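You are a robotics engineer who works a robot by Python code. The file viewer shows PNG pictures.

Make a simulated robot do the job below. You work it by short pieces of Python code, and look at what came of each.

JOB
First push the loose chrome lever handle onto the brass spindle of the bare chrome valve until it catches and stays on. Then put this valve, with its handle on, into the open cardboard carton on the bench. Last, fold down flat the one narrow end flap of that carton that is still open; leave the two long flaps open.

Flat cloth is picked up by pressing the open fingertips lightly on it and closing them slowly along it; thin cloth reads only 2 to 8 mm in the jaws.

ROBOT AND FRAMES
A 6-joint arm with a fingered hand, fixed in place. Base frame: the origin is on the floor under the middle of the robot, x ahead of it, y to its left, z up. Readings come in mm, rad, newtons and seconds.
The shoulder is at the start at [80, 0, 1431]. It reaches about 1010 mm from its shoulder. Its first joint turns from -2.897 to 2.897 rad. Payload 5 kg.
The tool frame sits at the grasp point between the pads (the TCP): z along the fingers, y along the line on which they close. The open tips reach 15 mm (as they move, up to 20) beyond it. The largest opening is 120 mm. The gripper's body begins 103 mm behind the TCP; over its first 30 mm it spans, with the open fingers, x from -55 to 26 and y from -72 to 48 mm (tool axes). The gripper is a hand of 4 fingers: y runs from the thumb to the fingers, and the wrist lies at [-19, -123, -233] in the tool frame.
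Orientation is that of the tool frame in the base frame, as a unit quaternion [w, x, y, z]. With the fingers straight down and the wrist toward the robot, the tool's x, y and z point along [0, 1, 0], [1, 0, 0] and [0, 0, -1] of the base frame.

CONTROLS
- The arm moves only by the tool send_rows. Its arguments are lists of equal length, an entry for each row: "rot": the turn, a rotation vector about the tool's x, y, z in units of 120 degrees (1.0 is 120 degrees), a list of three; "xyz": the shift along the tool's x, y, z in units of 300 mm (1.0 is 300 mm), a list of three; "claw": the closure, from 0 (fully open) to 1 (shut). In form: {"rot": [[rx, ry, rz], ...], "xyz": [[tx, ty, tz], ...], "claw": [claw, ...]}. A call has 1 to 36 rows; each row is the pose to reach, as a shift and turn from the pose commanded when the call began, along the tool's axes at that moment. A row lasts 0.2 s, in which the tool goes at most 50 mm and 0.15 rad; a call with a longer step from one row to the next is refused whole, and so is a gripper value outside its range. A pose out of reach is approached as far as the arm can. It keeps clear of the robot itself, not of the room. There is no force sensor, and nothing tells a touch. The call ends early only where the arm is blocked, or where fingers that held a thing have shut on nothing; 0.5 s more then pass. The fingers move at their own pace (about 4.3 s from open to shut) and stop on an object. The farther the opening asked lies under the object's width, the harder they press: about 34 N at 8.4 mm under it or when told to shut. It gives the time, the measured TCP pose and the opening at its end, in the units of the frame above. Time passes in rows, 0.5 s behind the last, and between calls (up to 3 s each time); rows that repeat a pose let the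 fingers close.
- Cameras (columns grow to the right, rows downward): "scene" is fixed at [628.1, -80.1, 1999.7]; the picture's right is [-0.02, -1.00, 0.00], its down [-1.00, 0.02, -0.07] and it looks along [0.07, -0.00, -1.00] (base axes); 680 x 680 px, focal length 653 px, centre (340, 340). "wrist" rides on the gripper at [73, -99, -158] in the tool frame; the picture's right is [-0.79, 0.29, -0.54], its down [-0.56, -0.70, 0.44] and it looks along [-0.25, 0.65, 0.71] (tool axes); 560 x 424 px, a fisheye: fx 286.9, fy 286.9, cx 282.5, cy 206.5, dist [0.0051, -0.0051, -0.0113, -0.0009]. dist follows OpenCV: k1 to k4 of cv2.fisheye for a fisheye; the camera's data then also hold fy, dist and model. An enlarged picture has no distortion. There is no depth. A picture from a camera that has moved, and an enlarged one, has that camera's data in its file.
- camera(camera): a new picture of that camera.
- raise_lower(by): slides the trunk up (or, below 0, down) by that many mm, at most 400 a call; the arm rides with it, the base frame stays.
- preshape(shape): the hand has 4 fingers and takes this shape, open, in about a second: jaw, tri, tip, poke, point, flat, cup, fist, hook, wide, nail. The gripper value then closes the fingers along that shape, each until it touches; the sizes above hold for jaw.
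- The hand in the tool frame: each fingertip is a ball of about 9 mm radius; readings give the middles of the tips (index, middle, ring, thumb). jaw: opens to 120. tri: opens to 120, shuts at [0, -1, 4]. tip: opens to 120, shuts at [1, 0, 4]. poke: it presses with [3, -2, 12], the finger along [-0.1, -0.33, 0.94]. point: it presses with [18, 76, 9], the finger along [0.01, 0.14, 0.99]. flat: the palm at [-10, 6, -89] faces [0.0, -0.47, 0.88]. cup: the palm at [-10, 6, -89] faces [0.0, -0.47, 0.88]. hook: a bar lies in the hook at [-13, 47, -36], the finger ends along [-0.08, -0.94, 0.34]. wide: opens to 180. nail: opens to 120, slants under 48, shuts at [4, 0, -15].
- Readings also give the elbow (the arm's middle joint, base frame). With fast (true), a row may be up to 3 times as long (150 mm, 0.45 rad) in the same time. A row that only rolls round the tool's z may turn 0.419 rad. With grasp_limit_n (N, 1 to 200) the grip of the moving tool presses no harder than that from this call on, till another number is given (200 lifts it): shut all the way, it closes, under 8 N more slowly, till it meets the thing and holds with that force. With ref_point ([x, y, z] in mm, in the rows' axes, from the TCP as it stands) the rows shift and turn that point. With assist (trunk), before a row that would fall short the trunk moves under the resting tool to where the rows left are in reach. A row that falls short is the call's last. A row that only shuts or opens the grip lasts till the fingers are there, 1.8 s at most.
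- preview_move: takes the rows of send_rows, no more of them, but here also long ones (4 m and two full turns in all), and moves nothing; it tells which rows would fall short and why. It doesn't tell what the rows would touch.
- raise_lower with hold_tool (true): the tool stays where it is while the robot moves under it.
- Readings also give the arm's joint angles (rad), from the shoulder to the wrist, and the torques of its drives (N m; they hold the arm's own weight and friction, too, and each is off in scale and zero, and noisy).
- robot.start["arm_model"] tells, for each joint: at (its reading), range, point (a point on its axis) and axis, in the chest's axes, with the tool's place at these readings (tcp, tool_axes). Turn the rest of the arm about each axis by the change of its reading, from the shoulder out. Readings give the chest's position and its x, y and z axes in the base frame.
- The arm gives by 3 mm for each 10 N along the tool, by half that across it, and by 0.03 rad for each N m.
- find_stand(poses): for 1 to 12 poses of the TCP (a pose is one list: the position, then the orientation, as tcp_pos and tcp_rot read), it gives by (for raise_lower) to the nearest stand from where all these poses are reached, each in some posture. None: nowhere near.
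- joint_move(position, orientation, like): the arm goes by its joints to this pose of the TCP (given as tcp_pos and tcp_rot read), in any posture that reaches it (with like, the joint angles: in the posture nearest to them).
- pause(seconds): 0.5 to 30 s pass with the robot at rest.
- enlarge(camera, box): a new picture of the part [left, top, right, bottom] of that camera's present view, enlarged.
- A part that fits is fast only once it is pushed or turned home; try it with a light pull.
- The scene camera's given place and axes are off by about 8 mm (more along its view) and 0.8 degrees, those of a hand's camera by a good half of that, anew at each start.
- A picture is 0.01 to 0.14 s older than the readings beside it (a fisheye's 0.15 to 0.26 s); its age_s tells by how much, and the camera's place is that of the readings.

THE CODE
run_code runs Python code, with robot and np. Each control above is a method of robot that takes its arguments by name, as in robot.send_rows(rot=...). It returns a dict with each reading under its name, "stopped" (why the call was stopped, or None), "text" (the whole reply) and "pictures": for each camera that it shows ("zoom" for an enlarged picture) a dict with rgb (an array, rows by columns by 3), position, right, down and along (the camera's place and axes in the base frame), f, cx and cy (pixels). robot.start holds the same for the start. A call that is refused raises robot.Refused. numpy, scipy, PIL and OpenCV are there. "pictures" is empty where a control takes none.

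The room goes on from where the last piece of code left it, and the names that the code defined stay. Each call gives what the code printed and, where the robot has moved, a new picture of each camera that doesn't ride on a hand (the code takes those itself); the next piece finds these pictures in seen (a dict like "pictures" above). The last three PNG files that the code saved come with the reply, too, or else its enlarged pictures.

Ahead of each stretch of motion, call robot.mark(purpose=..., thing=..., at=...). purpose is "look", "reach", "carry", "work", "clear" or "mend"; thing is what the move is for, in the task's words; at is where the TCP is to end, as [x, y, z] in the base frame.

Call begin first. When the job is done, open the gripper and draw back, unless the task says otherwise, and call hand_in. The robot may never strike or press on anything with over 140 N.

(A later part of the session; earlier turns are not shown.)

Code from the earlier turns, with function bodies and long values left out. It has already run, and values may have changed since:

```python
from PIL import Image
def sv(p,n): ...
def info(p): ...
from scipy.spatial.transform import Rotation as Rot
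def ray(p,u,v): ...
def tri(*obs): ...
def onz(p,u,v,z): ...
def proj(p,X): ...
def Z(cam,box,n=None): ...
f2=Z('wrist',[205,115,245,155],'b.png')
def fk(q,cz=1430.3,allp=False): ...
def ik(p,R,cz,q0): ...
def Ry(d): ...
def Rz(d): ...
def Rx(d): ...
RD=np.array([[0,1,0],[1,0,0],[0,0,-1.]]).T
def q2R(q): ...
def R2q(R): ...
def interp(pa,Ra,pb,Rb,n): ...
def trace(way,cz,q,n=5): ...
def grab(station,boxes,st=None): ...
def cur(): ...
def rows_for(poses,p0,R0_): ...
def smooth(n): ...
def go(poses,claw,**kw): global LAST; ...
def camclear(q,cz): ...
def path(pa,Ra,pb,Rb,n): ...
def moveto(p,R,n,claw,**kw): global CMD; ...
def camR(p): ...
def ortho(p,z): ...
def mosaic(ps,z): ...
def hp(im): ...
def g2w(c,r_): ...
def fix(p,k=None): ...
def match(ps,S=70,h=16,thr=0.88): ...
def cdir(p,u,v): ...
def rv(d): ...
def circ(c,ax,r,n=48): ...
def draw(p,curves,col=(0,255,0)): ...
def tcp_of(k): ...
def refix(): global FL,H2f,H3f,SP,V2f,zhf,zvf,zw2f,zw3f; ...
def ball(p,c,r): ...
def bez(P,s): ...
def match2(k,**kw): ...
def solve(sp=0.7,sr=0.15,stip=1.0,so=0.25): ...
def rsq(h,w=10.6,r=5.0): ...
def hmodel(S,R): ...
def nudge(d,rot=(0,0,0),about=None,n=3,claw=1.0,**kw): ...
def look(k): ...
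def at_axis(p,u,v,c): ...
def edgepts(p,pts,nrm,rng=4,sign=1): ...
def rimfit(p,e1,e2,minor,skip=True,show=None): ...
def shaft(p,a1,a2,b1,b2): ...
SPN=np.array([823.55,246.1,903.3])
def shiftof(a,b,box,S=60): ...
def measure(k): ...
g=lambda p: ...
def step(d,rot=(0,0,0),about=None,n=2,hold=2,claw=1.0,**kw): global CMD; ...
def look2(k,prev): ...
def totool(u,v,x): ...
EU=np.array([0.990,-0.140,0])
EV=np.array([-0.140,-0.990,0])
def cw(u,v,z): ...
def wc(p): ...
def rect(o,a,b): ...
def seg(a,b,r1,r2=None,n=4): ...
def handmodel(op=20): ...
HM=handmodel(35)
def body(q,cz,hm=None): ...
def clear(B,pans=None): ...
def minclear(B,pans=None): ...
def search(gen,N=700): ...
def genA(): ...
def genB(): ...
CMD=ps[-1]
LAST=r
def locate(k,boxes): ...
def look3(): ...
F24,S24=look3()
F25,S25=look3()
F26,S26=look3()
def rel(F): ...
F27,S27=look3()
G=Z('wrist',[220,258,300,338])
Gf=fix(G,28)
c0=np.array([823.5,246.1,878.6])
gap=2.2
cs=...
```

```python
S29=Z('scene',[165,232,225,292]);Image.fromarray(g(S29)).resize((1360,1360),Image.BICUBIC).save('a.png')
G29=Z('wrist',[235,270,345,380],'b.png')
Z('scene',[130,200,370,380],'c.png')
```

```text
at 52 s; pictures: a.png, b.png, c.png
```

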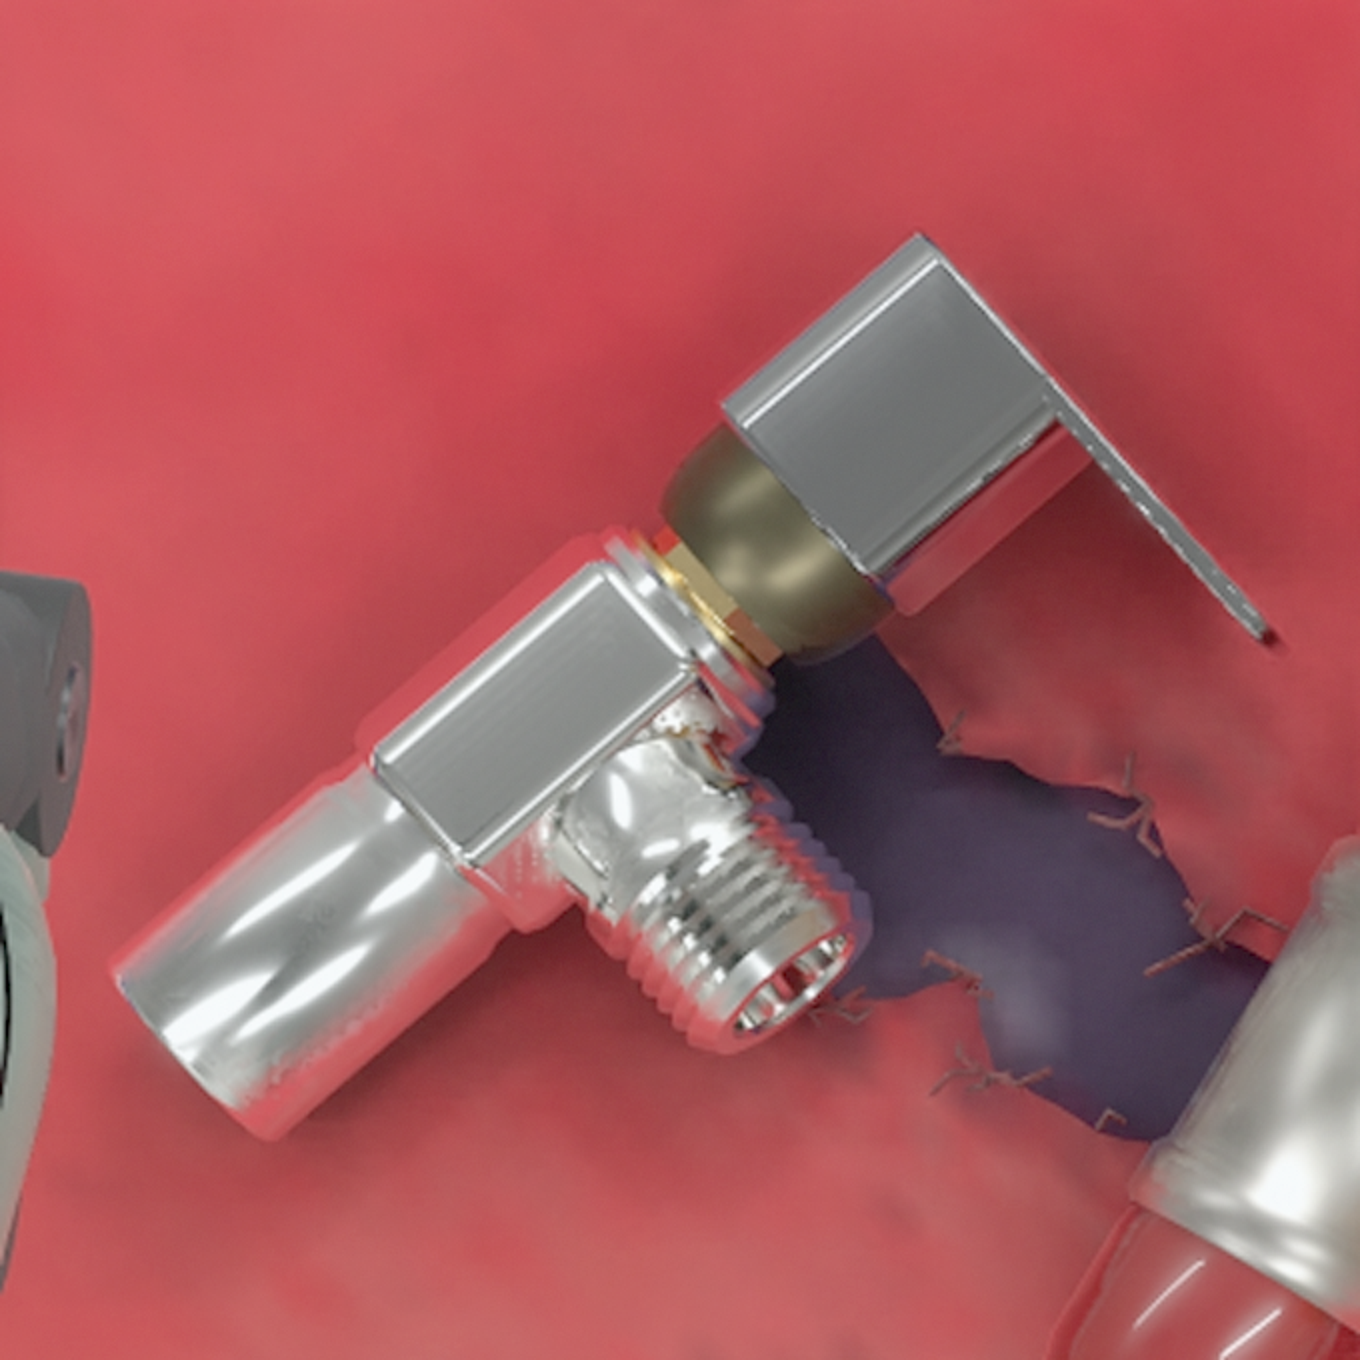

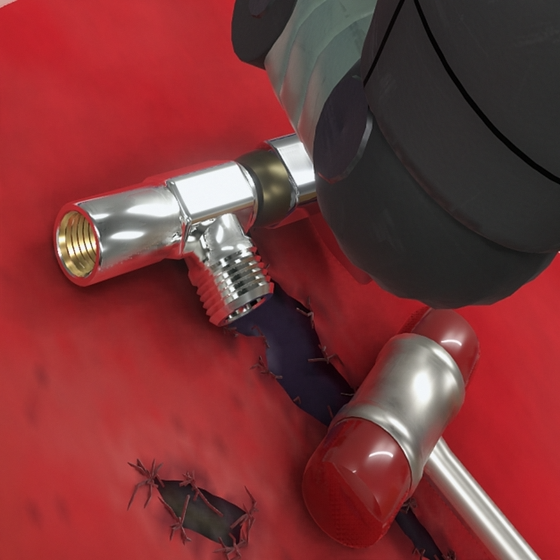

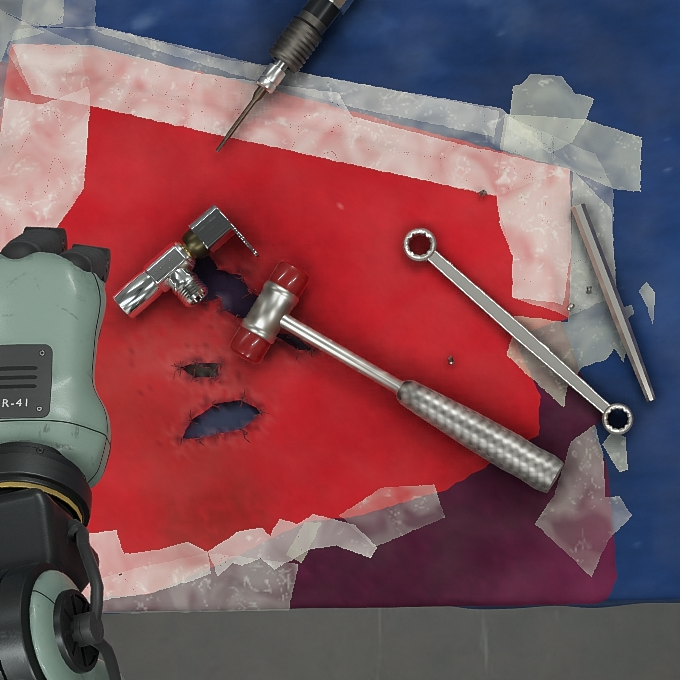

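```python
S29f=fix(S29,'scene');G29f=fix(G29,28)
print('base',tri((S29f,95,529),(G29f,78,246)),'outlet',tri((S29f,395,492),(G29f,247,308)))
vb=onz(S29f,95,529,834);hb=onz(S29f,(716+912)/4,(403+615)/4,834);ht=onz(S29f,(915+1100)/4,(230+450)/4,834)
print(vb,hb,ht);AXV=(ht-vb)/np.linalg.norm(ht-vb);print(AXV,np.linalg.norm(hb-vb),np.linalg.norm(ht-vb))
print('lever tip',onz(S29f,633,318,832),'hammer edge',onz(S29f,665,425,836),onz(S29f,570,590,836))
yaw=np.degrees(np.arctan2(AXV[0],-AXV[1]));print('yaw',yaw)
PINCH=ht-13.5*AXV;print(PINCH)
for t_ in (0,4,6,8):
    RG2=Rz(yaw)@RD@Ry(t_)
    p=PINCH+[0,0,0.5]-RG2@np.array([0,1,4.2])
    for cz in (1167,1130):
        q,e=ik(p,RG2,cz,np.array(LAST['joint angles']));print(t_,cz,np.round(p),q,round(e,1),camclear(q,cz),np.round(fk(q,cz,True)[2][5]),'valve dir in tool',RG2.T@-AXV)
from scipy.optimize import minimize
def valve_sph(droop):
    d=np.array([np.cos(np.radians(droop)),0,np.sin(np.radians(droop))]);c=np.array([0,1,4.])
    return np.array(seg(c-4*d,c+68*d,12,12,6)+seg(c+34*d+[0,-10,0],c+34*d+[0,-20,0],10,10,2)+seg(c-13*d+[0,-15,0],c-13*d+[0,-30,0],6,5,2),float)
def place(x,droop,hgt):
    R=Rz(x[2])@RD@Rx(x[3])@Ry(x[4]);p=cw(x[0],x[1],837+hgt)-R@np.array([0,1,4.])
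    w_=p+R@np.array([-19,-123,-233]);h=np.hypot(w_[0]-80,w_[1]);L=742
    cz=min(1550,w_[2]+np.sqrt(max(L*L-h*h,0)))
    sh=np.array([80,0,cz]);d=w_-sh;D=min(np.linalg.norm(d),750.9);u=d/np.linalg.norm(d);a=(408.9**2-342.1**2+D*D)/(2*D)
    dn=np.array([0,0,-1.])+u*u[2];dn/=np.linalg.norm(dn);el=sh+a*u+np.sqrt(408.9**2-a*a)*dn
    fu=(w_-el)/np.linalg.norm(w_-el);fn=np.array([0,0,-1.])+fu*fu[2];fn/=np.linalg.norm(fn)
    hm=np.vstack([HM,valve_sph(droop)])
    B=np.vstack([np.c_[hm[:,:3]@R.T+p,hm[:,3]],seg(w_,w_-231*(fu*0.993-fn*0.113),38,42,14)])
    return p,R,cz,B,max(0,h-L)
for hgt in (2,15,25,35):
    best=None
    for x0 in ([72,62,-17,15,0],[60,90,-10,15,-10],[80,80,15,10,-10]):
        def f(x):
            p,R,cz,B,ex=place(x,25,hgt);return -minclear(B)[0]+2*ex
        s=minimize(f,x0,method='Nelder-Mead',options=dict(initial_simplex=np.vstack([x0,x0+np.diag([15,15,15,6,6])]),maxfev=500))
        if best is None or s.fun<best.fun: best=s
    p,R,cz,B,ex=place(best.x,25,hgt);print(hgt,np.round(best.x),round(cz),clear(B))
```

```text
base (array([838.5, 220.8, 834.8]), [0.0, 0.0]) outlet (array([843.8, 172.6, 835.6]), [0.0, 0.0])
[838.7 221.  834. ] [882.7 171.3 834. ] [896.4 155.8 834. ]
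[ 0.663 -0.749  0.   ] 66.37838503609439 87.06509059318776
lever tip [872.4 135.3 832. ] hammer edge [854.2 129.4 836. ] [827.6 144.5 836. ]
yaw 41.507842959740614
[887.453 165.91  834.   ]
0 1167 [887. 165. 839.] [-0.095  1.17   0.     0.595  0.384 -1.242 -0.657] 0.0 110.5 [ 808.   69. 1072.] valve dir in tool [ 1. -0.  0.]
0 1130 [887. 165. 839.] [-0.095  1.197  0.     0.646  0.375 -1.315 -0.626] 0.0 108.2 [ 808.   69. 1072.] valve dir in tool [ 1. -0.  0.]
4 1167 [887. 165. 839.] [-0.077  1.252  0.     0.414  0.454 -1.193 -0.691] 0.0 111.7 [ 818.   57. 1070.] valve dir in tool [ 0.998 -0.     0.07 ]
4 1130 [887. 165. 839.] [-0.077  1.263  0.     0.499  0.44  -1.279 -0.648] 0.0 109.1 [ 818.   57. 1070.] valve dir in tool [ 0.998 -0.     0.07 ]
6 1167 [887. 165. 839.] [-0.068  1.344  0.     0.208  0.504 -1.113 -0.745] 0.9 113.8 [ 823.   51. 1068.] valve dir in tool [ 0.995 -0.     0.105]
6 1130 [887. 165. 839.] [-0.068  1.315  0.     0.381  0.476 -1.242 -0.672] 0.0 110.1 [ 824.   51. 1068.] valve dir in tool [ 0.995 -0.     0.105]
8 1167 [887. 165. 839.] [-0.06   1.342  0.     0.208  0.53  -1.125 -0.743] 4.9 113.3 [ 823.   45. 1067.] valve dir in tool [ 0.99  -0.     0.139]
8 1130 [887. 165. 839.] [-0.06   1.391  0.     0.208  0.519 -1.175 -0.716] 1.8 111.9 [ 827.   45. 1067.] valve dir in tool [ 0.99  -0.     0.139]
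2 [ 72.  65. -19.  14.  -0.] 1323 {'near': (12.5, 63), 'far': (67.4, 10), 'left': (-1.9, 78), 'right': (160.5, 39), 'closed': (62.1, 43), 'end': (-2.8, 71), 'nflap': (-1.6, 89), 'fflap': (96.0, 57)}
15 [ 65. 126. -16.  10.  -2.] 1318 {'near': (6.6, 63), 'far': (80.2, 10), 'left': (29.1, 72), 'right': (107.2, 39), 'closed': (5.7, 43), 'end': (6.3, 72), 'nflap': (5.4, 87), 'fflap': (97.8, 57)}
25 [ 64. 103.  -7.  10.   3.] 1319 {'near': (12.8, 63), 'far': (80.5, 14), 'left': (23.8, 78), 'right': (124.3, 44), 'closed': (16.8, 43), 'end': (12.1, 72), 'nflap': (12.0, 87), 'fflap': (95.4, 10)}
35 [64. 80. 18. 16. -3.] 1239 {'near': (13.6, 78), 'far': (64.5, 39), 'left': (13.4, 78), 'right': (165.4, 44), 'closed': (60.9, 44), 'end': (14.1, 72), 'nflap': (13.5, 72), 'fflap': (73.5, 39)}
at 52 s; pictures: none, as the robot has not moved
```

```python
RG2=Rz(yaw)@RD@Ry(3)
pg=PINCH+[0,0,0.8]-RG2@np.array([0,0.3,4.2])
robot.mark(purpose='mend',thing='tipped valve with its handle on',at=[float(v) for v in pg])
r=robot.preshape(shape='tip');LAST=r
OFF=np.array([1,0.3,2.0]);pc=pg-OFF+[0,0,3]
rvv=Rot.from_matrix(CMD[1].T@RG2).as_rotvec();ps=[];n=15
for i in range(1,n+1):
    s=i/n;s2=1-(1-s)**1.5;a=min(1,s/0.7);a=0.5*a+0.5*(3*a*a-2*a**3)
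    ps.append((bez([CMD[0],[pc[0]-15,pc[1]+18,950],[pc[0],pc[1],900],[pc[0],pc[1],870],pc],s2),CMD[1]@Rot.from_rotvec(rvv*a).as_matrix()))
cl=[min(0.68,0.055*i) for i in range(1,n+1)]
for (p,R),c in zip(ps,cl): print(np.round(p),round(120*(1-c)))
rot,xyz=rows_for(ps,*CMD)
pv=robot.preview_move(rot=rot,xyz=xyz,claw=cl)['text'];print(pv)
```

```text
[838. 221. 947.] 113
[852. 205. 941.] 107
[862. 193. 931.] 100
[870. 184. 921.] 94
[876. 177. 910.] 87
[880. 173. 900.] 80
[883. 170. 889.] 74
[884. 168. 880.] 67
[885. 166. 871.] 61
[886. 166. 864.] 54
[886. 165. 857.] 47
[886. 165. 851.] 41
[886. 165. 846.] 38
[886. 165. 842.] 38
[886. 165. 840.] 38
every row is in reach
fingertips at the last pose, as now bent (base frame): [[934.0, 208.0, 837.0], [894.0, 151.0, 897.0], [905.0, 132.0, 905.0], [837.0, 120.0, 839.0]]
at 53 s; pictures: scene
```

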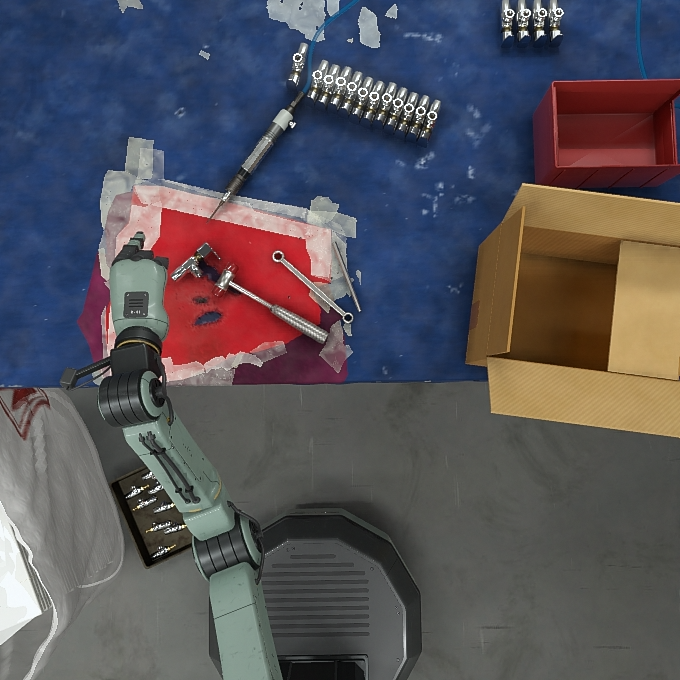

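```python
ps=[];n=17
for i in range(1,n+1):
    s=i/n;s2=1-(1-s)**1.25;a=min(1,s/0.7);a=0.5*a+0.5*(3*a*a-2*a**3)
    ps.append((bez([CMD[0],[pc[0]-15,pc[1]+18,950],[pc[0]+3,pc[1],900],[pc[0]+1,pc[1],870],pc],s2),CMD[1]@Rot.from_rotvec(rvv*a).as_matrix()))
cl=[min(0.70,0.055*i) for i in range(1,n+1)]
r=go(ps,cl,frm=CMD);CMD=ps[-1]
p,R=locate(30,[[0,200,200,400],[100,100,290,290],[130,290,400,420]])
tp=[p+R@np.array(t) for t in LAST['fingertips']];print(tp[0],tp[3],'mid-pinch',(tp[0]+tp[3])/2-PINCH)
F30=Z('wrist',[160,170,340,350],'a.png');S30=Z('scene',[165,232,225,292],'b.png')
```

```text
time_s: 57.4
tcp_pos: [887.9, 163.7, 842.2]
tcp_rot: [-0.025, 0.41, 0.912, 0.01]
gripper_width: 38.3
shape: tip
fingertips: [[1.7, 26.3, 4.8], [-11.0, -4.1, -54.9], [-33.1, -8.1, -64.8], [-0.4, -28.0, 2.9]]
joint angles: [-0.08, 1.232, 0.0, 0.466, 0.436, -1.213, -0.679]
joint torques: [0.58, 36.51, 0.72, 11.13, 1.12, 1.06, -0.08]
elbow: [475.1, 33.5, 1070.3]
joints allow a turn about the tool's z of: [1.396, 0.0]
trunk travel left (down, up): [-447.0, 393.0]
chest position: [0.2, 0.4, 1168.3]
chest axes: [[1.0, 0.0, -0.0002], [0.0, 1.0, 0.0], [0.0002, 0.0, 1.0]] 
stopped: None
103 84
corr [ 0.275  1.087  1.472  0.172 -0.137 -0.016] res 0.09711480227372249 tcp [888.378 164.165 842.299] vs cmd [ 2.004 -1.081  2.305]
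[906.795 183.059 837.665] [867.561 145.449 839.311] mid-pinch [-0.275 -1.656  4.488]
at 57 s; pictures: scene, a.png, b.png
```

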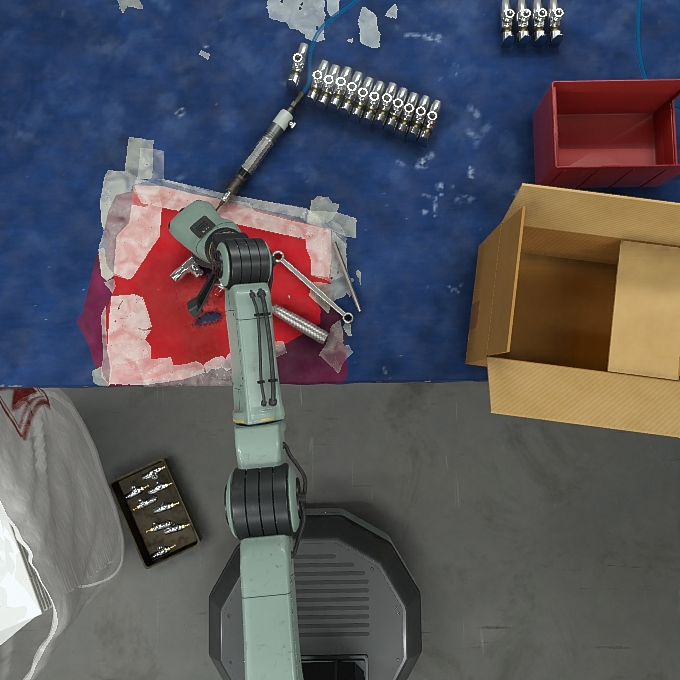

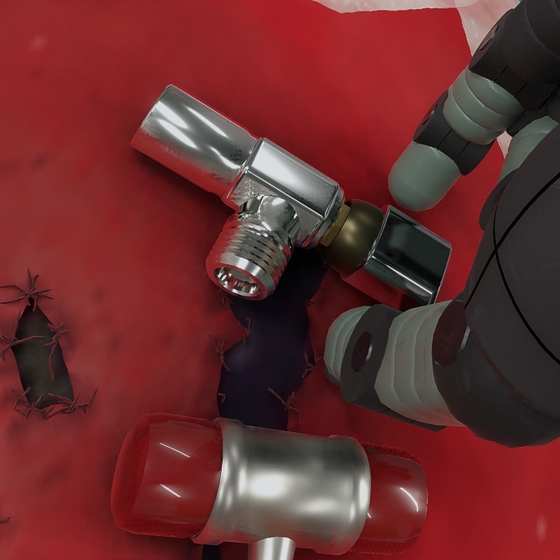

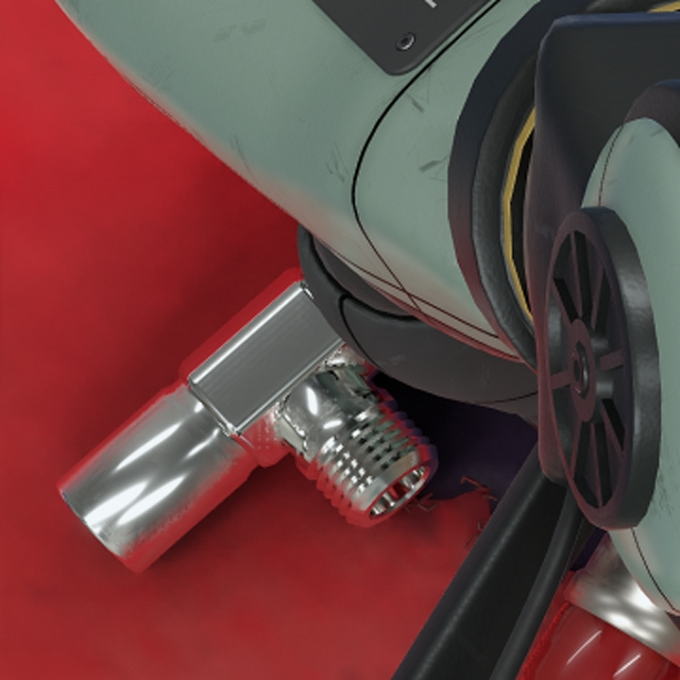

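```python
robot.mark(purpose='reach',thing='valve with its handle on',at=[888,165,838])
r=step([0,0.6,-4.3],n=2,hold=3,claw=[0.70,0.73,0.79,0.85,1.0],grasp_limit_n=15)
F31=Z('wrist',[160,170,340,350],'a.png');G31=Z('wrist',[232,205,302,275],'b.png')
```

```text
time_s: 59.2
tcp_pos: [888.5, 164.1, 838.6]
tcp_rot: [-0.024, 0.411, 0.911, 0.012]
gripper_width: 24.7
shape: tip
fingertips: [[1.9, 16.8, 3.1], [-11.0, -3.9, -67.6], [-32.9, -6.1, -77.0], [-0.6, -17.7, 1.5]]
joint angles: [-0.08, 1.239, 0.0, 0.443, 0.44, -1.197, -0.686]
joint torques: [0.42, 32.89, 0.79, 8.91, 0.6, 0.81, -0.18]
elbow: [474.7, 33.2, 1071.8]
joints allow a turn about the tool's z of: [1.396, 0.0]
trunk travel left (down, up): [-447.0, 393.0]
chest position: [-0.1, 0.2, 1167.8]
chest axes: [[1.0, 0.0, 0.0004], [0.0, 1.0, 0.0001], [-0.0004, -0.0001, 1.0]] 
stopped: None
at 59 s; pictures: scene, a.png, b.png
```

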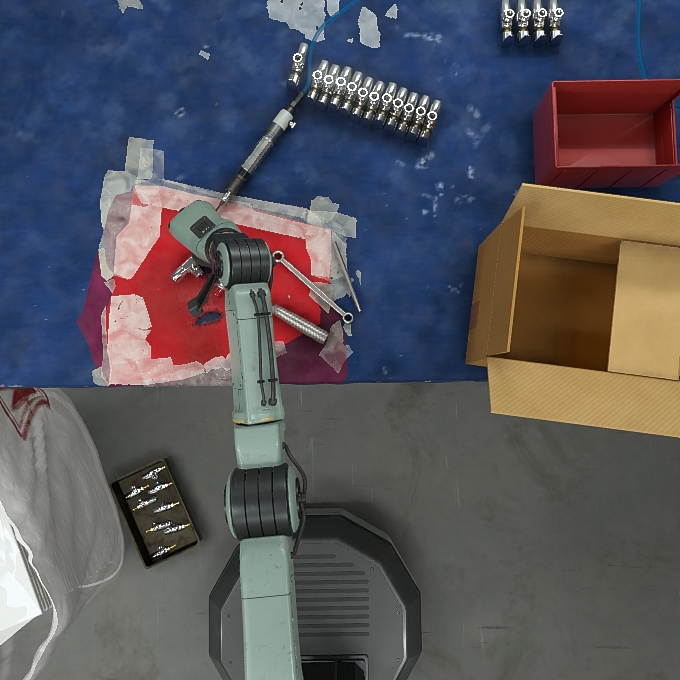

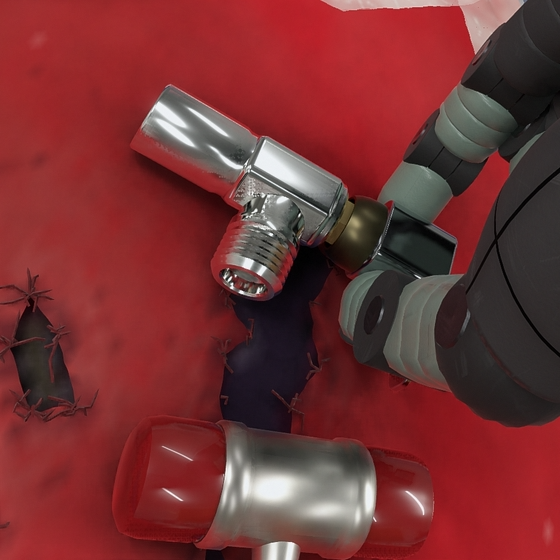

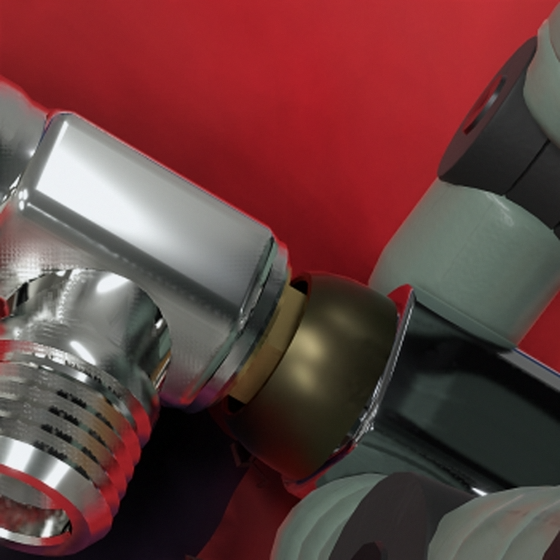

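```python
ps=[];p0,R0_=CMD
for s in smooth(14):
    th=85*s;dR=Rot.from_rotvec(-np.radians(th)*R0_[:,1]).as_matrix()
    ps.append((vb+dR@(p0-vb)+np.array([0,0,18*s**0.7])+AXV*25*s*s,dR@R0_))
q=np.array(LAST['joint angles'])
for p,R in ps:
    q,e=ik(p,R,1167,q);B=body(q,1167);print(np.round(p),q,round(e,1),camclear(q,1167),round((B[:,2]-B[:,3])[B[:,0]+B[:,3]>646].min()),np.round(R[:,0],2))
rot,xyz=rows_for(ps,*CMD)
pv=robot.preview_move(rot=rot,xyz=xyz,claw=[1]*len(ps))['text'];print(pv)
if pv.startswith('every') and ps[-1][1][2,0]<-0.9:
    robot.mark(purpose='work',thing='light pull: lift the valve by its handle',at=[float(v) for v in ps[-1][0]])
    r=go(ps,1.0,frm=CMD);CMD=ps[-1]
    F32=Z('wrist',[130,140,340,350],'a.png');G32=Z('wrist',[232,205,302,275]);Image.fromarray(g(G32)).resize((1120,1120),Image.BICUBIC).save('b.png')
    Z('scene',[135,215,225,305],'c.png')
```

```text
[886. 166. 842.] [-0.099  1.16   0.     0.628  0.371 -1.256 -0.648] 0.0 110.1 829 [-0.66  0.75 -0.01]
[886. 166. 850.] [-0.121  1.107  0.     0.766  0.295 -1.29  -0.631] 0.0 109.1 837 [-0.66  0.75 -0.09]
[885. 167. 859.] [-0.15   1.058  0.     0.891  0.206 -1.311 -0.627] 0.0 108.3 846 [-0.65  0.73 -0.19]
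[884. 169. 868.] [-0.184  1.012  0.     1.004  0.107 -1.319 -0.633] 0.0 107.8 855 [-0.63  0.71 -0.3 ]
[882. 171. 877.] [-0.222  0.968  0.     1.102 -0.001 -1.313 -0.648] 0.0 107.6 865 [-0.6   0.68 -0.42]
[880. 173. 887.] [-0.263  0.925  0.     1.186 -0.115 -1.293 -0.669] 0.0 108.0 874 [-0.56  0.64 -0.53]
[877. 176. 896.] [-0.306  0.882  0.     1.253 -0.232 -1.257 -0.69 ] 0.0 109.0 883 [-0.51  0.58 -0.64]
[874. 180. 903.] [-0.347  0.841  0.     1.304 -0.351 -1.207 -0.708] 0.0 110.8 891 [-0.45  0.51 -0.73]
[871. 184. 910.] [-0.385  0.8    0.     1.338 -0.469 -1.147 -0.719] 0.0 113.0 898 [-0.39  0.44 -0.81]
[867. 187. 915.] [-0.419  0.763  0.     1.356 -0.586 -1.081 -0.718] 0.0 115.3 904 [-0.32  0.36 -0.88]
[864. 191. 919.] [-0.447  0.73   0.     1.361 -0.699 -1.014 -0.705] 0.0 117.4 889 [-0.25  0.28 -0.93]
[862. 194. 922.] [-0.468  0.702  0.     1.357 -0.807 -0.952 -0.681] 0.0 118.9 874 [-0.19  0.21 -0.96]
[859. 196. 924.] [-0.483  0.681  0.     1.346 -0.904 -0.9   -0.65 ] 0.0 119.9 860 [-0.13  0.15 -0.98]
[858. 198. 925.] [-0.493  0.665  0.     1.333 -0.985 -0.861 -0.619] 0.0 120.5 850 [-0.09  0.1  -0.99]
every row is in reach
fingertips at the last pose, as now bent (base frame): [[873.0, 205.0, 924.0], [812.0, 244.0, 947.0], [807.0, 247.0, 970.0], [847.0, 184.0, 927.0]]
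time_s: 62.4
tcp_pos: [859.3, 197.7, 928.2]
tcp_rot: [0.597, 0.311, 0.689, -0.269]
gripper_width: 22.0
shape: tip
fingertips: [[1.3, 17.6, 3.9], [-10.1, -3.1, -69.9], [-33.3, -5.1, -78.1], [1.6, -18.2, 1.8]]
joint angles: [-0.49, 0.668, 0.0, 1.335, -0.977, -0.864, -0.625]
joint torques: [1.09, 29.73, 0.69, 11.91, -1.36, 1.56, -0.08]
elbow: [333.8, 135.3, 871.6]
joints allow a turn about the tool's z of: [1.222, -1.396]
trunk travel left (down, up): [-447.0, 393.0]
chest position: [0.5, -0.2, 1168.8]
chest axes: [[1.0, 0.0, -0.0003], [0.0, 1.0, -0.0003], [0.0003, 0.0003, 1.0]] 
stopped: None
at 62 s; pictures: scene, a.png, b.png, c.png
```

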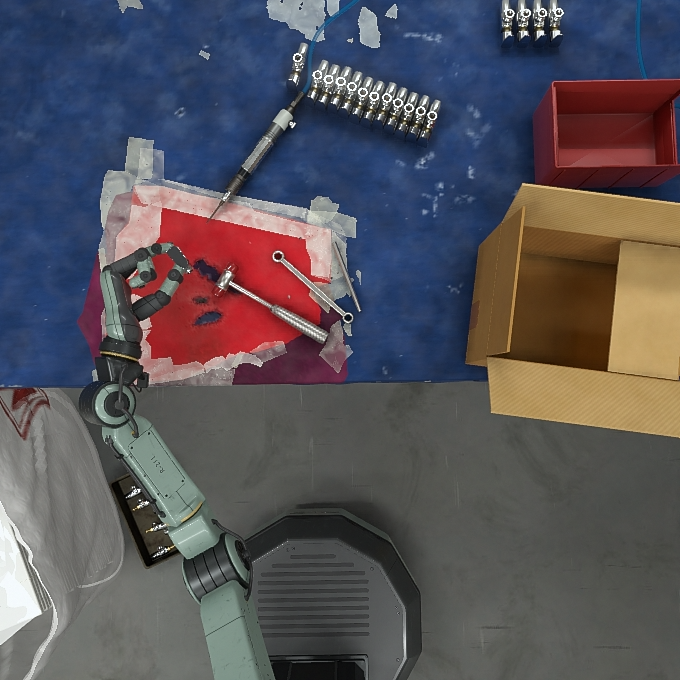

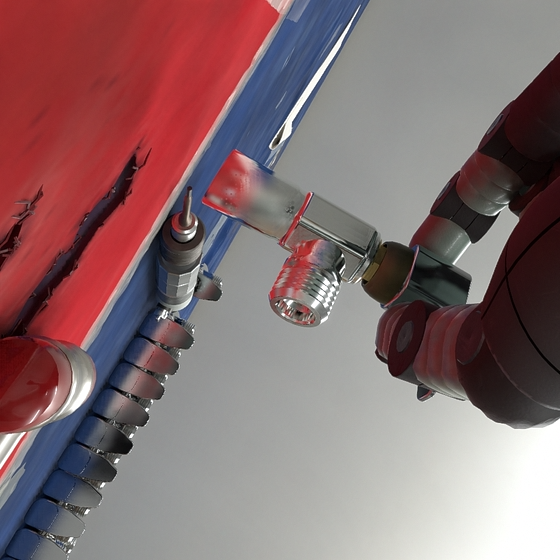

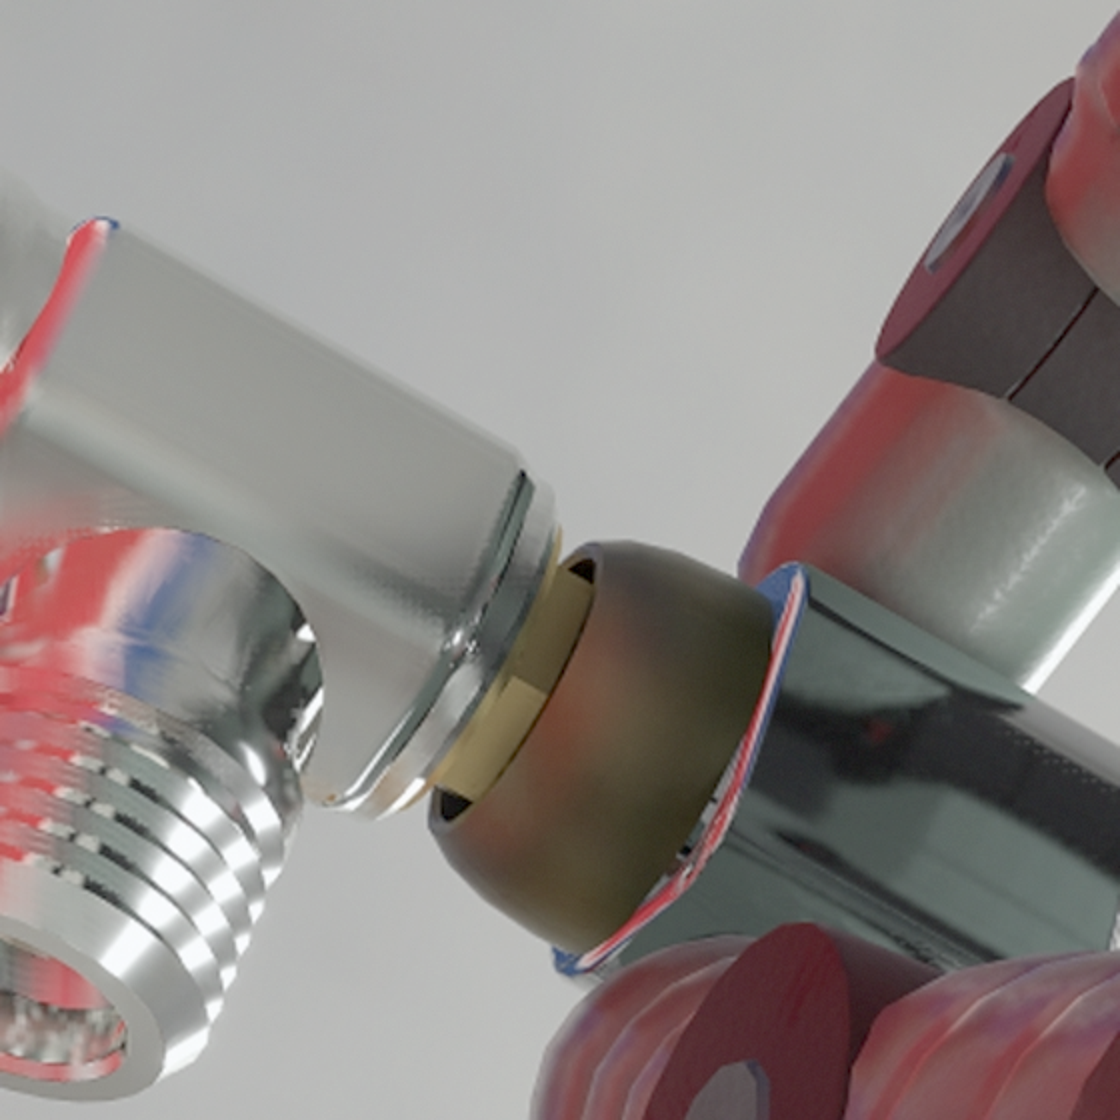

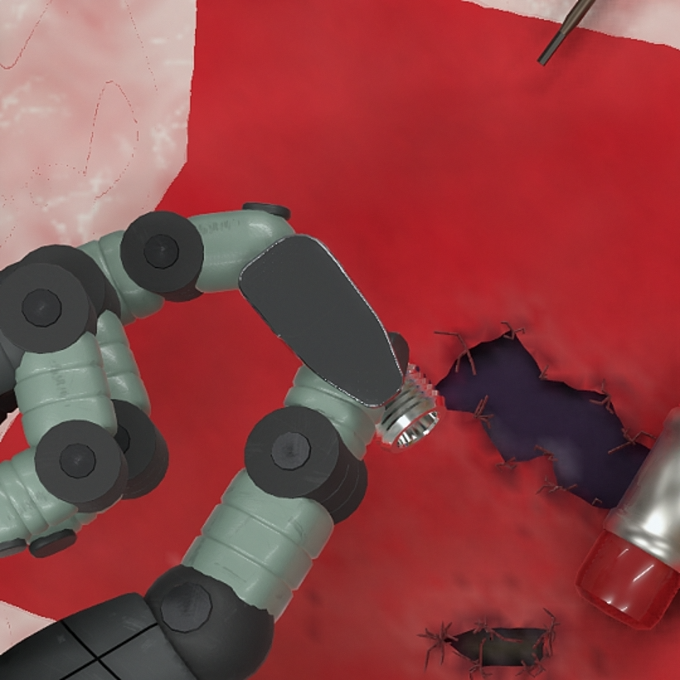

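```python
def armsph(w_,cz):
    sh=np.array([80,0,cz]);d=w_-sh;D=min(np.linalg.norm(d),750.9);u=d/np.linalg.norm(d);a=(408.9**2-342.1**2+D*D)/(2*D)
    dn=np.array([0,0,-1.])+u*u[2];dn/=np.linalg.norm(dn);el=sh+a*u+np.sqrt(408.9**2-a*a)*dn
    fu=(w_-el)/np.linalg.norm(w_-el);fn=np.array([0,0,-1.])+fu*fu[2];fn/=np.linalg.norm(fn)
    return np.array(seg(w_,w_-231*(fu*0.993-fn*0.113),38,42,14))
for hgt in (10,15,20):
    res=[]
    for x0 in ([72,62,-17,15,0],[60,90,-10,15,-10],[80,80,15,10,-10],[65,120,-10,10,0],[65,100,10,12,5]):
        def f(x):
            p,R,cz,B,ex=place(x,10,hgt);return -minclear(B)[0]+2*ex+0.15*max(0,x[4]+3)
        s=minimize(f,x0,method='Nelder-Mead',options=dict(initial_simplex=np.vstack([x0,x0+np.diag([15,15,15,6,6])]),maxfev=600))
        s=minimize(f,s.x,method='Nelder-Mead',options=dict(initial_simplex=np.vstack([s.x,s.x+np.diag([6,6,6,3,3])]),maxfev=600))
        p,R,cz,B,ex=place(s.x,10,hgt);print(hgt,np.round(s.x),round(cz),{k:v for k,v in clear(B).items() if v[0]<20})
```

```text
10 [ 84.  62. -11.  14.  -2.] 1299 {'left': (-6.9, 78), 'end': (-6.9, 70), 'nflap': (1.2, 89)}
10 [ 83.  96. -30.  10.  -7.] 1327 {'left': (16.7, 72), 'end': (-2.6, 71), 'nflap': (1.8, 89)}
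10 [ 76.  84.  29.   9. -10.] 1296 {'near': (8.8, 63), 'left': (12.1, 57), 'nflap': (-5.1, 71)}
10 [ 48. 135. -18.  15.  -6.] 1308 {'near': (4.4, 63), 'closed': (4.4, 43), 'end': (4.7, 72), 'nflap': (4.4, 88)}
10 [ 48. 127. -14.  15.  -4.] 1306 {'near': (4.5, 63), 'closed': (8.6, 43), 'end': (4.9, 72), 'nflap': (4.4, 88)}
15 [91. 61. -7. 16. -3.] 1239 {'left': (-7.0, 78), 'end': (-6.8, 70), 'nflap': (-4.5, 91)}
15 [ 67.  88.  -5.  16. -12.] 1337 {'near': (15.7, 72), 'left': (9.1, 78), 'end': (-4.1, 70), 'nflap': (8.6, 72)}
15 [ 61. 126. -14.  11.  -3.] 1316 {'near': (7.5, 63), 'closed': (7.0, 43), 'end': (6.8, 72), 'nflap': (6.6, 88)}
15 [ 51. 125. -12.  14.  -3.] 1305 {'near': (7.7, 30), 'closed': (7.7, 43), 'end': (8.6, 72), 'nflap': (7.7, 72)}
15 [ 51. 124. -11.  15.  -3.] 1303 {'near': (7.9, 30), 'closed': (9.3, 43), 'end': (7.7, 72), 'nflap': (7.7, 72)}
20 [ 78.  62. -11.  19.  -2.] 1234 {'left': (-6.9, 78), 'end': (-6.9, 70), 'nflap': (-0.1, 91)}
20 [ 63.  94.  -5.  13. -13.] 1386 {'near': (15.3, 63), 'left': (16.1, 78), 'end': (-1.0, 70), 'nflap': (-1.0, 72)}
20 [ 55. 120.  -8.  14.  -2.] 1296 {'near': (10.8, 30), 'closed': (10.9, 43), 'end': (10.7, 72), 'nflap': (10.7, 88)}
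20 [ 54. 122.  -8.  15.  -3.] 1291 {'near': (10.7, 30), 'closed': (11.1, 43), 'end': (10.6, 72), 'nflap': (10.6, 72)}
20 [ 53. 129.  -8.  16.  -5.] 1281 {'near': (10.7, 30), 'closed': (10.0, 43), 'end': (10.1, 72), 'nflap': (10.0, 72)}
at 62 s; pictures: none, as the robot has not moved
```

```python
XF=[53,122,-11,14,-3]
pf,Rf,czf,_,_=place(XF,10,15);print(pf,czf)
CZ=1303.;DZ=CZ-1168
pa=CMD[0]+[0,0,DZ]
from scipy.interpolate import PchipInterpolator
def ori(y,a,b): return Rz(y)@RD@Rx(a)@Ry(b)
print(np.abs(ori(yaw,0,-82)-CMD[1]).max())
keys=[(0,np.r_[pa,yaw,0,-82]),(7,np.r_[815,10,1175,24,3,-70]),(14,np.r_[765,-270,1225,4,8,-50]),(19,np.r_[cw(78,105,1190),-7,12,-28]),(23,np.r_[cw(68,112,1070),-11,14,-10]),(27,np.r_[cw(58,118,945),-11,14,-4]),(30,np.r_[pf+[0,0,25]-OFF,-11,14,-3])]
ip=PchipInterpolator([k[0] for k in keys],np.array([k[1] for k in keys]))
ps=[(ip(i)[:3],ori(*ip(i)[3:])) for i in range(1,31)]
hmv=np.vstack([HM,valve_sph(0),valve_sph(30)])
q=np.array(LAST['joint angles']);pp=pa
for p,R in ps:
    q,e=ik(p,R,CZ,q);print(np.round(p),round(np.linalg.norm(p-pp)),q,round(e,1),camclear(q,CZ),minclear(body(q,CZ,hmv)));pp=p
```

```text
[ 715.426 -434.994  856.118] 1308.1335214787646
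3.885780586188048e-16
[ 852.  177. 1080.] 30 [-0.476  0.672  0.     1.399 -0.937 -0.933 -0.683] 0.0 119.3 (450.5, 'nflap', 106)
[ 846.  153. 1100.] 31 [-0.454  0.684  0.     1.46  -0.895 -1.007 -0.742] 0.0 117.1 (443.7, 'nflap', 106)
[ 840.  128. 1118.] 32 [-0.428  0.699  0.     1.514 -0.857 -1.082 -0.792] 0.0 114.2 (422.3, 'end', 90)
[ 834.  101. 1135.] 33 [-0.398  0.718  0.     1.561 -0.825 -1.156 -0.836] 0.0 110.5 (396.1, 'end', 90)
[ 828.   72. 1151.] 33 [-0.363  0.74   0.     1.601 -0.795 -1.228 -0.873] 0.0 106.3 (368.3, 'end', 90)
[ 822.   42. 1164.] 34 [-0.324  0.763  0.     1.634 -0.769 -1.298 -0.902] 0.0 101.7 (339.5, 'end', 90)
[ 815.   10. 1175.] 34 [-0.281  0.787  0.     1.658 -0.743 -1.364 -0.925] 0.0 96.9 (310.1, 'end', 90)
[ 808.  -25. 1185.] 37 [-0.229  0.814  0.     1.677 -0.716 -1.429 -0.944] 0.0 91.8 (276.8, 'end', 88)
[ 801.  -64. 1195.] 41 [-0.168  0.845  0.     1.688 -0.684 -1.493 -0.961] 0.0 86.5 (239.7, 'end', 88)
[ 793. -107. 1204.] 44 [-0.099  0.882  0.     1.687 -0.648 -1.554 -0.972] 0.0 81.2 (200.9, 'end', 88)
[ 785. -150. 1213.] 45 [-0.025  0.923  0.     1.67  -0.609 -1.61  -0.975] 0.0 76.4 (162.4, 'end', 88)
[ 778. -193. 1219.] 44 [ 0.051  0.967  0.     1.638 -0.567 -1.657 -0.967] 0.0 72.6 (126.1, 'end', 88)
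[ 771. -233. 1223.] 41 [ 0.124  1.013  0.     1.59  -0.523 -1.696 -0.949] 0.0 70.1 (94.1, 'end', 88)
[ 765. -270. 1225.] 37 [ 0.191  1.057  0.     1.529 -0.479 -1.724 -0.92 ] 0.0 69.0 (68.3, 'end', 88)
[ 760. -307. 1223.] 38 [ 0.261  1.103  0.     1.45  -0.427 -1.741 -0.882] 0.0 69.6 (47.1, 'end', 88)
[ 755. -347. 1218.] 40 [ 0.335  1.153  0.     1.347 -0.366 -1.743 -0.834] 0.0 72.1 (36.8, 'end', 88)
[ 750. -383. 1211.] 37 [ 0.403  1.206  0.     1.227 -0.303 -1.732 -0.781] 0.0 76.0 (43.8, 'end', 88)
[ 746. -410. 1201.] 29 [ 0.458  1.255  0.     1.108 -0.244 -1.717 -0.724] 0.0 80.4 (54.5, 'end', 78)
[ 743. -422. 1190.] 17 [ 0.492  1.287  0.     1.019 -0.193 -1.712 -0.667] 0.0 84.0 (53.9, 'end', 78)
[ 739. -424. 1170.] 20 [ 0.517  1.293  0.     0.962 -0.14  -1.713 -0.604] 0.0 87.7 (42.6, 'end', 78)
[ 737. -425. 1139.] 31 [ 0.543  1.28   0.     0.911 -0.079 -1.697 -0.54 ] 0.0 92.2 (28.1, 'end', 78)
[ 734. -426. 1104.] 36 [ 0.567  1.253  0.     0.869 -0.021 -1.668 -0.49 ] 0.0 96.4 (25.8, 'end', 78)
[ 732. -427. 1070.] 34 [ 0.586  1.218  0.     0.845  0.023 -1.634 -0.465] 0.0 99.3 (27.4, 'end', 78)
[ 729. -429. 1038.] 32 [ 0.601  1.18   0.     0.832  0.056 -1.596 -0.456] 0.0 101.5 (29.6, 'end', 78)
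[ 726. -430. 1005.] 33 [ 0.613  1.145  0.     0.81   0.083 -1.55  -0.453] 0.0 103.7 (24.6, 'near', 27)
[ 723. -431.  973.] 32 [ 0.624  1.114  0.     0.78   0.103 -1.499 -0.455] 0.0 105.9 (17.4, 'near', 30)
[ 721. -432.  945.] 28 [ 0.631  1.091  0.     0.746  0.117 -1.448 -0.461] 0.0 107.8 (11.0, 'end', 72)
[ 719. -433.  921.] 25 [ 0.637  1.074  0.     0.71   0.127 -1.399 -0.469] 0.0 109.5 (0.7, 'end', 72)
[ 716. -434.  899.] 22 [ 0.642  1.063  0.     0.668  0.134 -1.349 -0.478] 0.0 111.1 (4.0, 'end', 72)
[ 714. -435.  879.] 20 [ 0.646  1.057  0.     0.624  0.139 -1.301 -0.488] 0.0 112.5 (7.0, 'end', 72)
at 62 s; pictures: none, as the robot has not moved
```

```python
keys=[(0,np.r_[pa,yaw,0,-82]),(7,np.r_[815,10,1175,24,3,-70]),(14,np.r_[765,-270,1225,4,8,-50]),(19,np.r_[cw(80,110,1190),-7,12,-28]),(23,np.r_[cw(72,122,1070),-11,14,-10]),(27,np.r_[cw(62,128,945),-12,14,-4]),(30,np.r_[pf+[0,0,25]-OFF+2*EV+2*EU,-11,14,-3])]
ip=PchipInterpolator([k[0] for k in keys],np.array([k[1] for k in keys]))
ps=[(ip(i)[:3],ori(*ip(i)[3:])) for i in range(1,31)]
q=np.array(LAST['joint angles']);mc=[]
for p,R in ps:
    q,e=ik(p,R,CZ,q);mc.append(minclear(body(q,CZ,hmv)))
print(mc[14:])
if min(m[0] for m in mc)>5:
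    robot.mark(purpose='carry',thing='valve with its handle on, into the carton',at=[float(v) for v in pf])
    r=robot.raise_lower(by=DZ);LAST=r;print(r['text']);CMD=(pa,CMD[1])
    rot,xyz=rows_for(ps,*CMD)
    pv=robot.preview_move(rot=rot,xyz=xyz,claw=[1]*len(ps))['text'];print(pv)
    if pv.startswith('every') and r['gripper_width']>12:
        CARRY=ps
        r=go(ps[:26],1.0,frm=CMD);CMD=ps[25]
        w=robot.camera(camera='wrist')['pictures']['wrist'];sv(w,'a.png')
        C33=Z('scene',[440,180,680,420],'b.png')
```

```text
[(46.8, 'end', 88), (36.9, 'end', 88), (45.0, 'end', 88), (56.1, 'end', 78), (57.0, 'end', 78), (47.8, 'end', 78), (36.1, 'end', 78), (35.2, 'end', 78), (37.4, 'end', 78), (38.1, 'near', 90), (28.7, 'near', 27), (17.8, 'closed', 19), (11.5, 'closed', 20), (3.5, 'closed', 39), (4.2, 'closed', 40), (7.9, 'closed', 41)]
at 62 s; pictures: none, as the robot has not moved
```

```python
hmv=np.vstack([HM,valve_sph(0),valve_sph(20)])
def cl_at(x,z):
    R=ori(*x[2:]);p=cw(x[0],x[1],z);w_=p+R@np.array([-19,-123,-233])
    ex=max(0,np.linalg.norm(w_-[80,0,CZ])-743)
    B=np.vstack([np.c_[hmv[:,:3]@R.T+p,hmv[:,3]],armsph(w_,CZ)])
    return np.array([v[0] for v in clear(B).values()])-2*ex
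LV=[856,870,885,900,915,930,950,980]
def f(y):
    c=np.concatenate([cl_at(y[:5]+y[5:]*(z-856)/124,z) for z in LV])
    return np.log(np.exp(-c/1.5).sum())*1.5+0.002*(y[5:]**2).sum()
best=None
for x0 in ([53,122,-11,14,-3,20,0,15,0,0],[60,110,0,13,0,20,0,15,0,0],[65,95,15,12,0,20,0,0,0,0]):
    s=minimize(f,np.array(x0,float),method='Powell',options=dict(maxfev=900,xtol=0.2,ftol=1e-3))
    y=s.x;print(np.round(y),[cl_at(y[:5]+y[5:]*(z-856)/124,z).min().round(1) for z in LV])
    if best is None or s.fun<best.fun: best=s
YD=best.x
```

```text
[ 55. 123. -11.  14.  -3.   5.  -2.  12.  -1.  -0.] [np.float64(7.3), np.float64(9.6), np.float64(10.4), np.float64(11.7), np.float64(13.0), np.float64(13.5), np.float64(14.3), np.float64(17.3)]
[58. 82. -2. 15. -7. -2.  8.  3. -5. -4.] [np.float64(-1.2), np.float64(1.2), np.float64(2.4), np.float64(3.6), np.float64(4.8), np.float64(6.0), np.float64(7.6), np.float64(10.0)]
[ 53. 105.  -8.  13.   2.   6.   1.   2.   1.   3.] [np.float64(6.0), np.float64(9.3), np.float64(10.1), np.float64(10.9), np.float64(11.7), np.float64(12.5), np.float64(13.6), np.float64(16.8)]
at 62 s; pictures: none, as the robot has not moved
```

```python
def lv(z):
    x=YD[:5]+YD[5:]*(z-856)/124;return np.r_[cw(x[0],x[1],z)-OFF*[1,0,1],x[2:]]
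keys=[(0,np.r_[pa,yaw,0,-82]),(7,np.r_[815,10,1175,27,3,-70]),(14,np.r_[765,-270,1225,13,8,-50]),(19,np.r_[cw(78,108,1190),6,11,-28]),(23,np.r_[cw(66,119,1070),3,13,-9]),(26,lv(975)),(28,lv(925)),(30,lv(880))]
ip=PchipInterpolator([k[0] for k in keys],np.array([k[1] for k in keys]))
ps=[(ip(i)[:3],ori(*ip(i)[3:])) for i in range(1,31)]
q=np.array(LAST['joint angles']);mc=[]
for p,R in ps:
    q,e=ik(p,R,CZ,q);mc.append(minclear(body(q,CZ,hmv))+(round(e,1),camclear(q,CZ)))
print(mc[10:])
if min(m[0] for m in mc)>5 and min(m[4] for m in mc)>50:
    robot.mark(purpose='carry',thing='valve with its handle on, into the carton',at=[float(v) for v in pf])
    r=robot.raise_lower(by=DZ);LAST=r;print(r['text']);CMD=(pa,CMD[1])
    rot,xyz=rows_for(ps,*CMD)
    pv=robot.preview_move(rot=rot,xyz=xyz,claw=[1]*len(ps))['text'];print(pv)
    if pv.startswith('every') and r['gripper_width']>12:
        CARRY=ps
        r=go(ps[:26],1.0,frm=CMD);CMD=ps[25]
        w=robot.camera(camera='wrist')['pictures']['wrist'];sv(w,'a.png')
        C33=Z('scene',[440,180,680,420],'b.png')
```

```text
[(172.8, 'end', 88, np.float64(0.0), 73.5), (136.3, 'end', 88, np.float64(0.0), 68.7), (103.8, 'end', 88, np.float64(0.0), 65.2), (77.3, 'end', 88, np.float64(0.0), 63.1), (54.5, 'end', 88, np.float64(0.0), 62.6), (41.0, 'end', 88, np.float64(0.0), 63.9), (44.4, 'end', 88, np.float64(0.0), 66.5), (54.6, 'end', 88, np.float64(0.0), 69.7), (57.5, 'end', 88, np.float64(0.0), 72.3), (48.2, 'end', 78, np.float64(0.0), 75.1), (36.2, 'end', 78, np.float64(0.0), 79.0), (34.6, 'end', 78, np.float64(0.0), 83.4), (35.8, 'end', 78, np.float64(0.0), 87.3), (30.4, 'near', 88, np.float64(0.0), 90.9), (19.2, 'near', 90, np.float64(0.0), 94.4), (15.2, 'near', 30, np.float64(0.0), 97.8), (13.2, 'near', 30, np.float64(0.0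), 101.5), (12.4, 'near', 30, np.float64(0.0), 105.4), (11.5, 'near', 30, np.float64(0.0), 108.8), (10.6, 'closed', 42, np.float64(0.0), 111.9)]
time_s: 64.7
tcp_pos: [858.7, 197.4, 1060.7]
tcp_rot: [0.597, 0.311, 0.689, -0.269]
gripper_width: 22.0
shape: tip
fingertips: [[1.3, 17.6, 3.9], [-10.1, -3.1, -69.9], [-33.3, -5.1, -78.1], [1.6, -18.2, 1.8]]
joint angles: [-0.49, 0.668, 0.0, 1.335, -0.976, -0.862, -0.625]
joint torques: [0.78, 30.82, 0.82, 11.75, -1.38, 1.6, -0.1]
elbow: [329.2, 132.7, 1007.1]
trunk travel left (down, up): [-582.0, 258.0]
chest position: [1.2, 0.3, 1302.1]
chest axes: [[1.0, 0.0, -0.0006], [0.0, 1.0, -0.0002], [0.0006, 0.0002, 1.0]]
every row is in reach
fingertips at the last pose, as now bent (base frame): [[733.0, -438.0, 873.0], [730.0, -447.0, 950.0], [727.0, -468.0, 959.0], [700.0, -434.0, 883.0]]
time_s: 70.5
tcp_pos: [721.5, -437.4, 977.2]
tcp_rot: [-0.061, 0.695, 0.709, -0.102]
gripper_width: 21.2
shape: tip
fingertips: [[1.3, 17.6, 3.9], [-10.1, -3.1, -69.9], [-33.3, -5.1, -78.1], [-0.4, -17.8, 2.9]]
joint angles: [0.658, 1.164, 0.0, 0.684, 0.218, -1.489, -0.674]
joint torques: [0.14, 35.76, 0.53, 11.22, 0.61, 0.79, -0.03]
elbow: [389.5, -238.7, 1176.4]
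joints allow a turn about the tool's z of: [1.571, -0.175]
trunk travel left (down, up): [-582.0, 258.0]
chest position: [-0.2, -0.4, 1302.9]
chest axes: [[1.0, 0.0, 0.0], [0.0, 1.0, 0.0001], [0.0, -0.0001, 1.0]] 
stopped: None
at 71 s; pictures: scene, a.png, b.png
```

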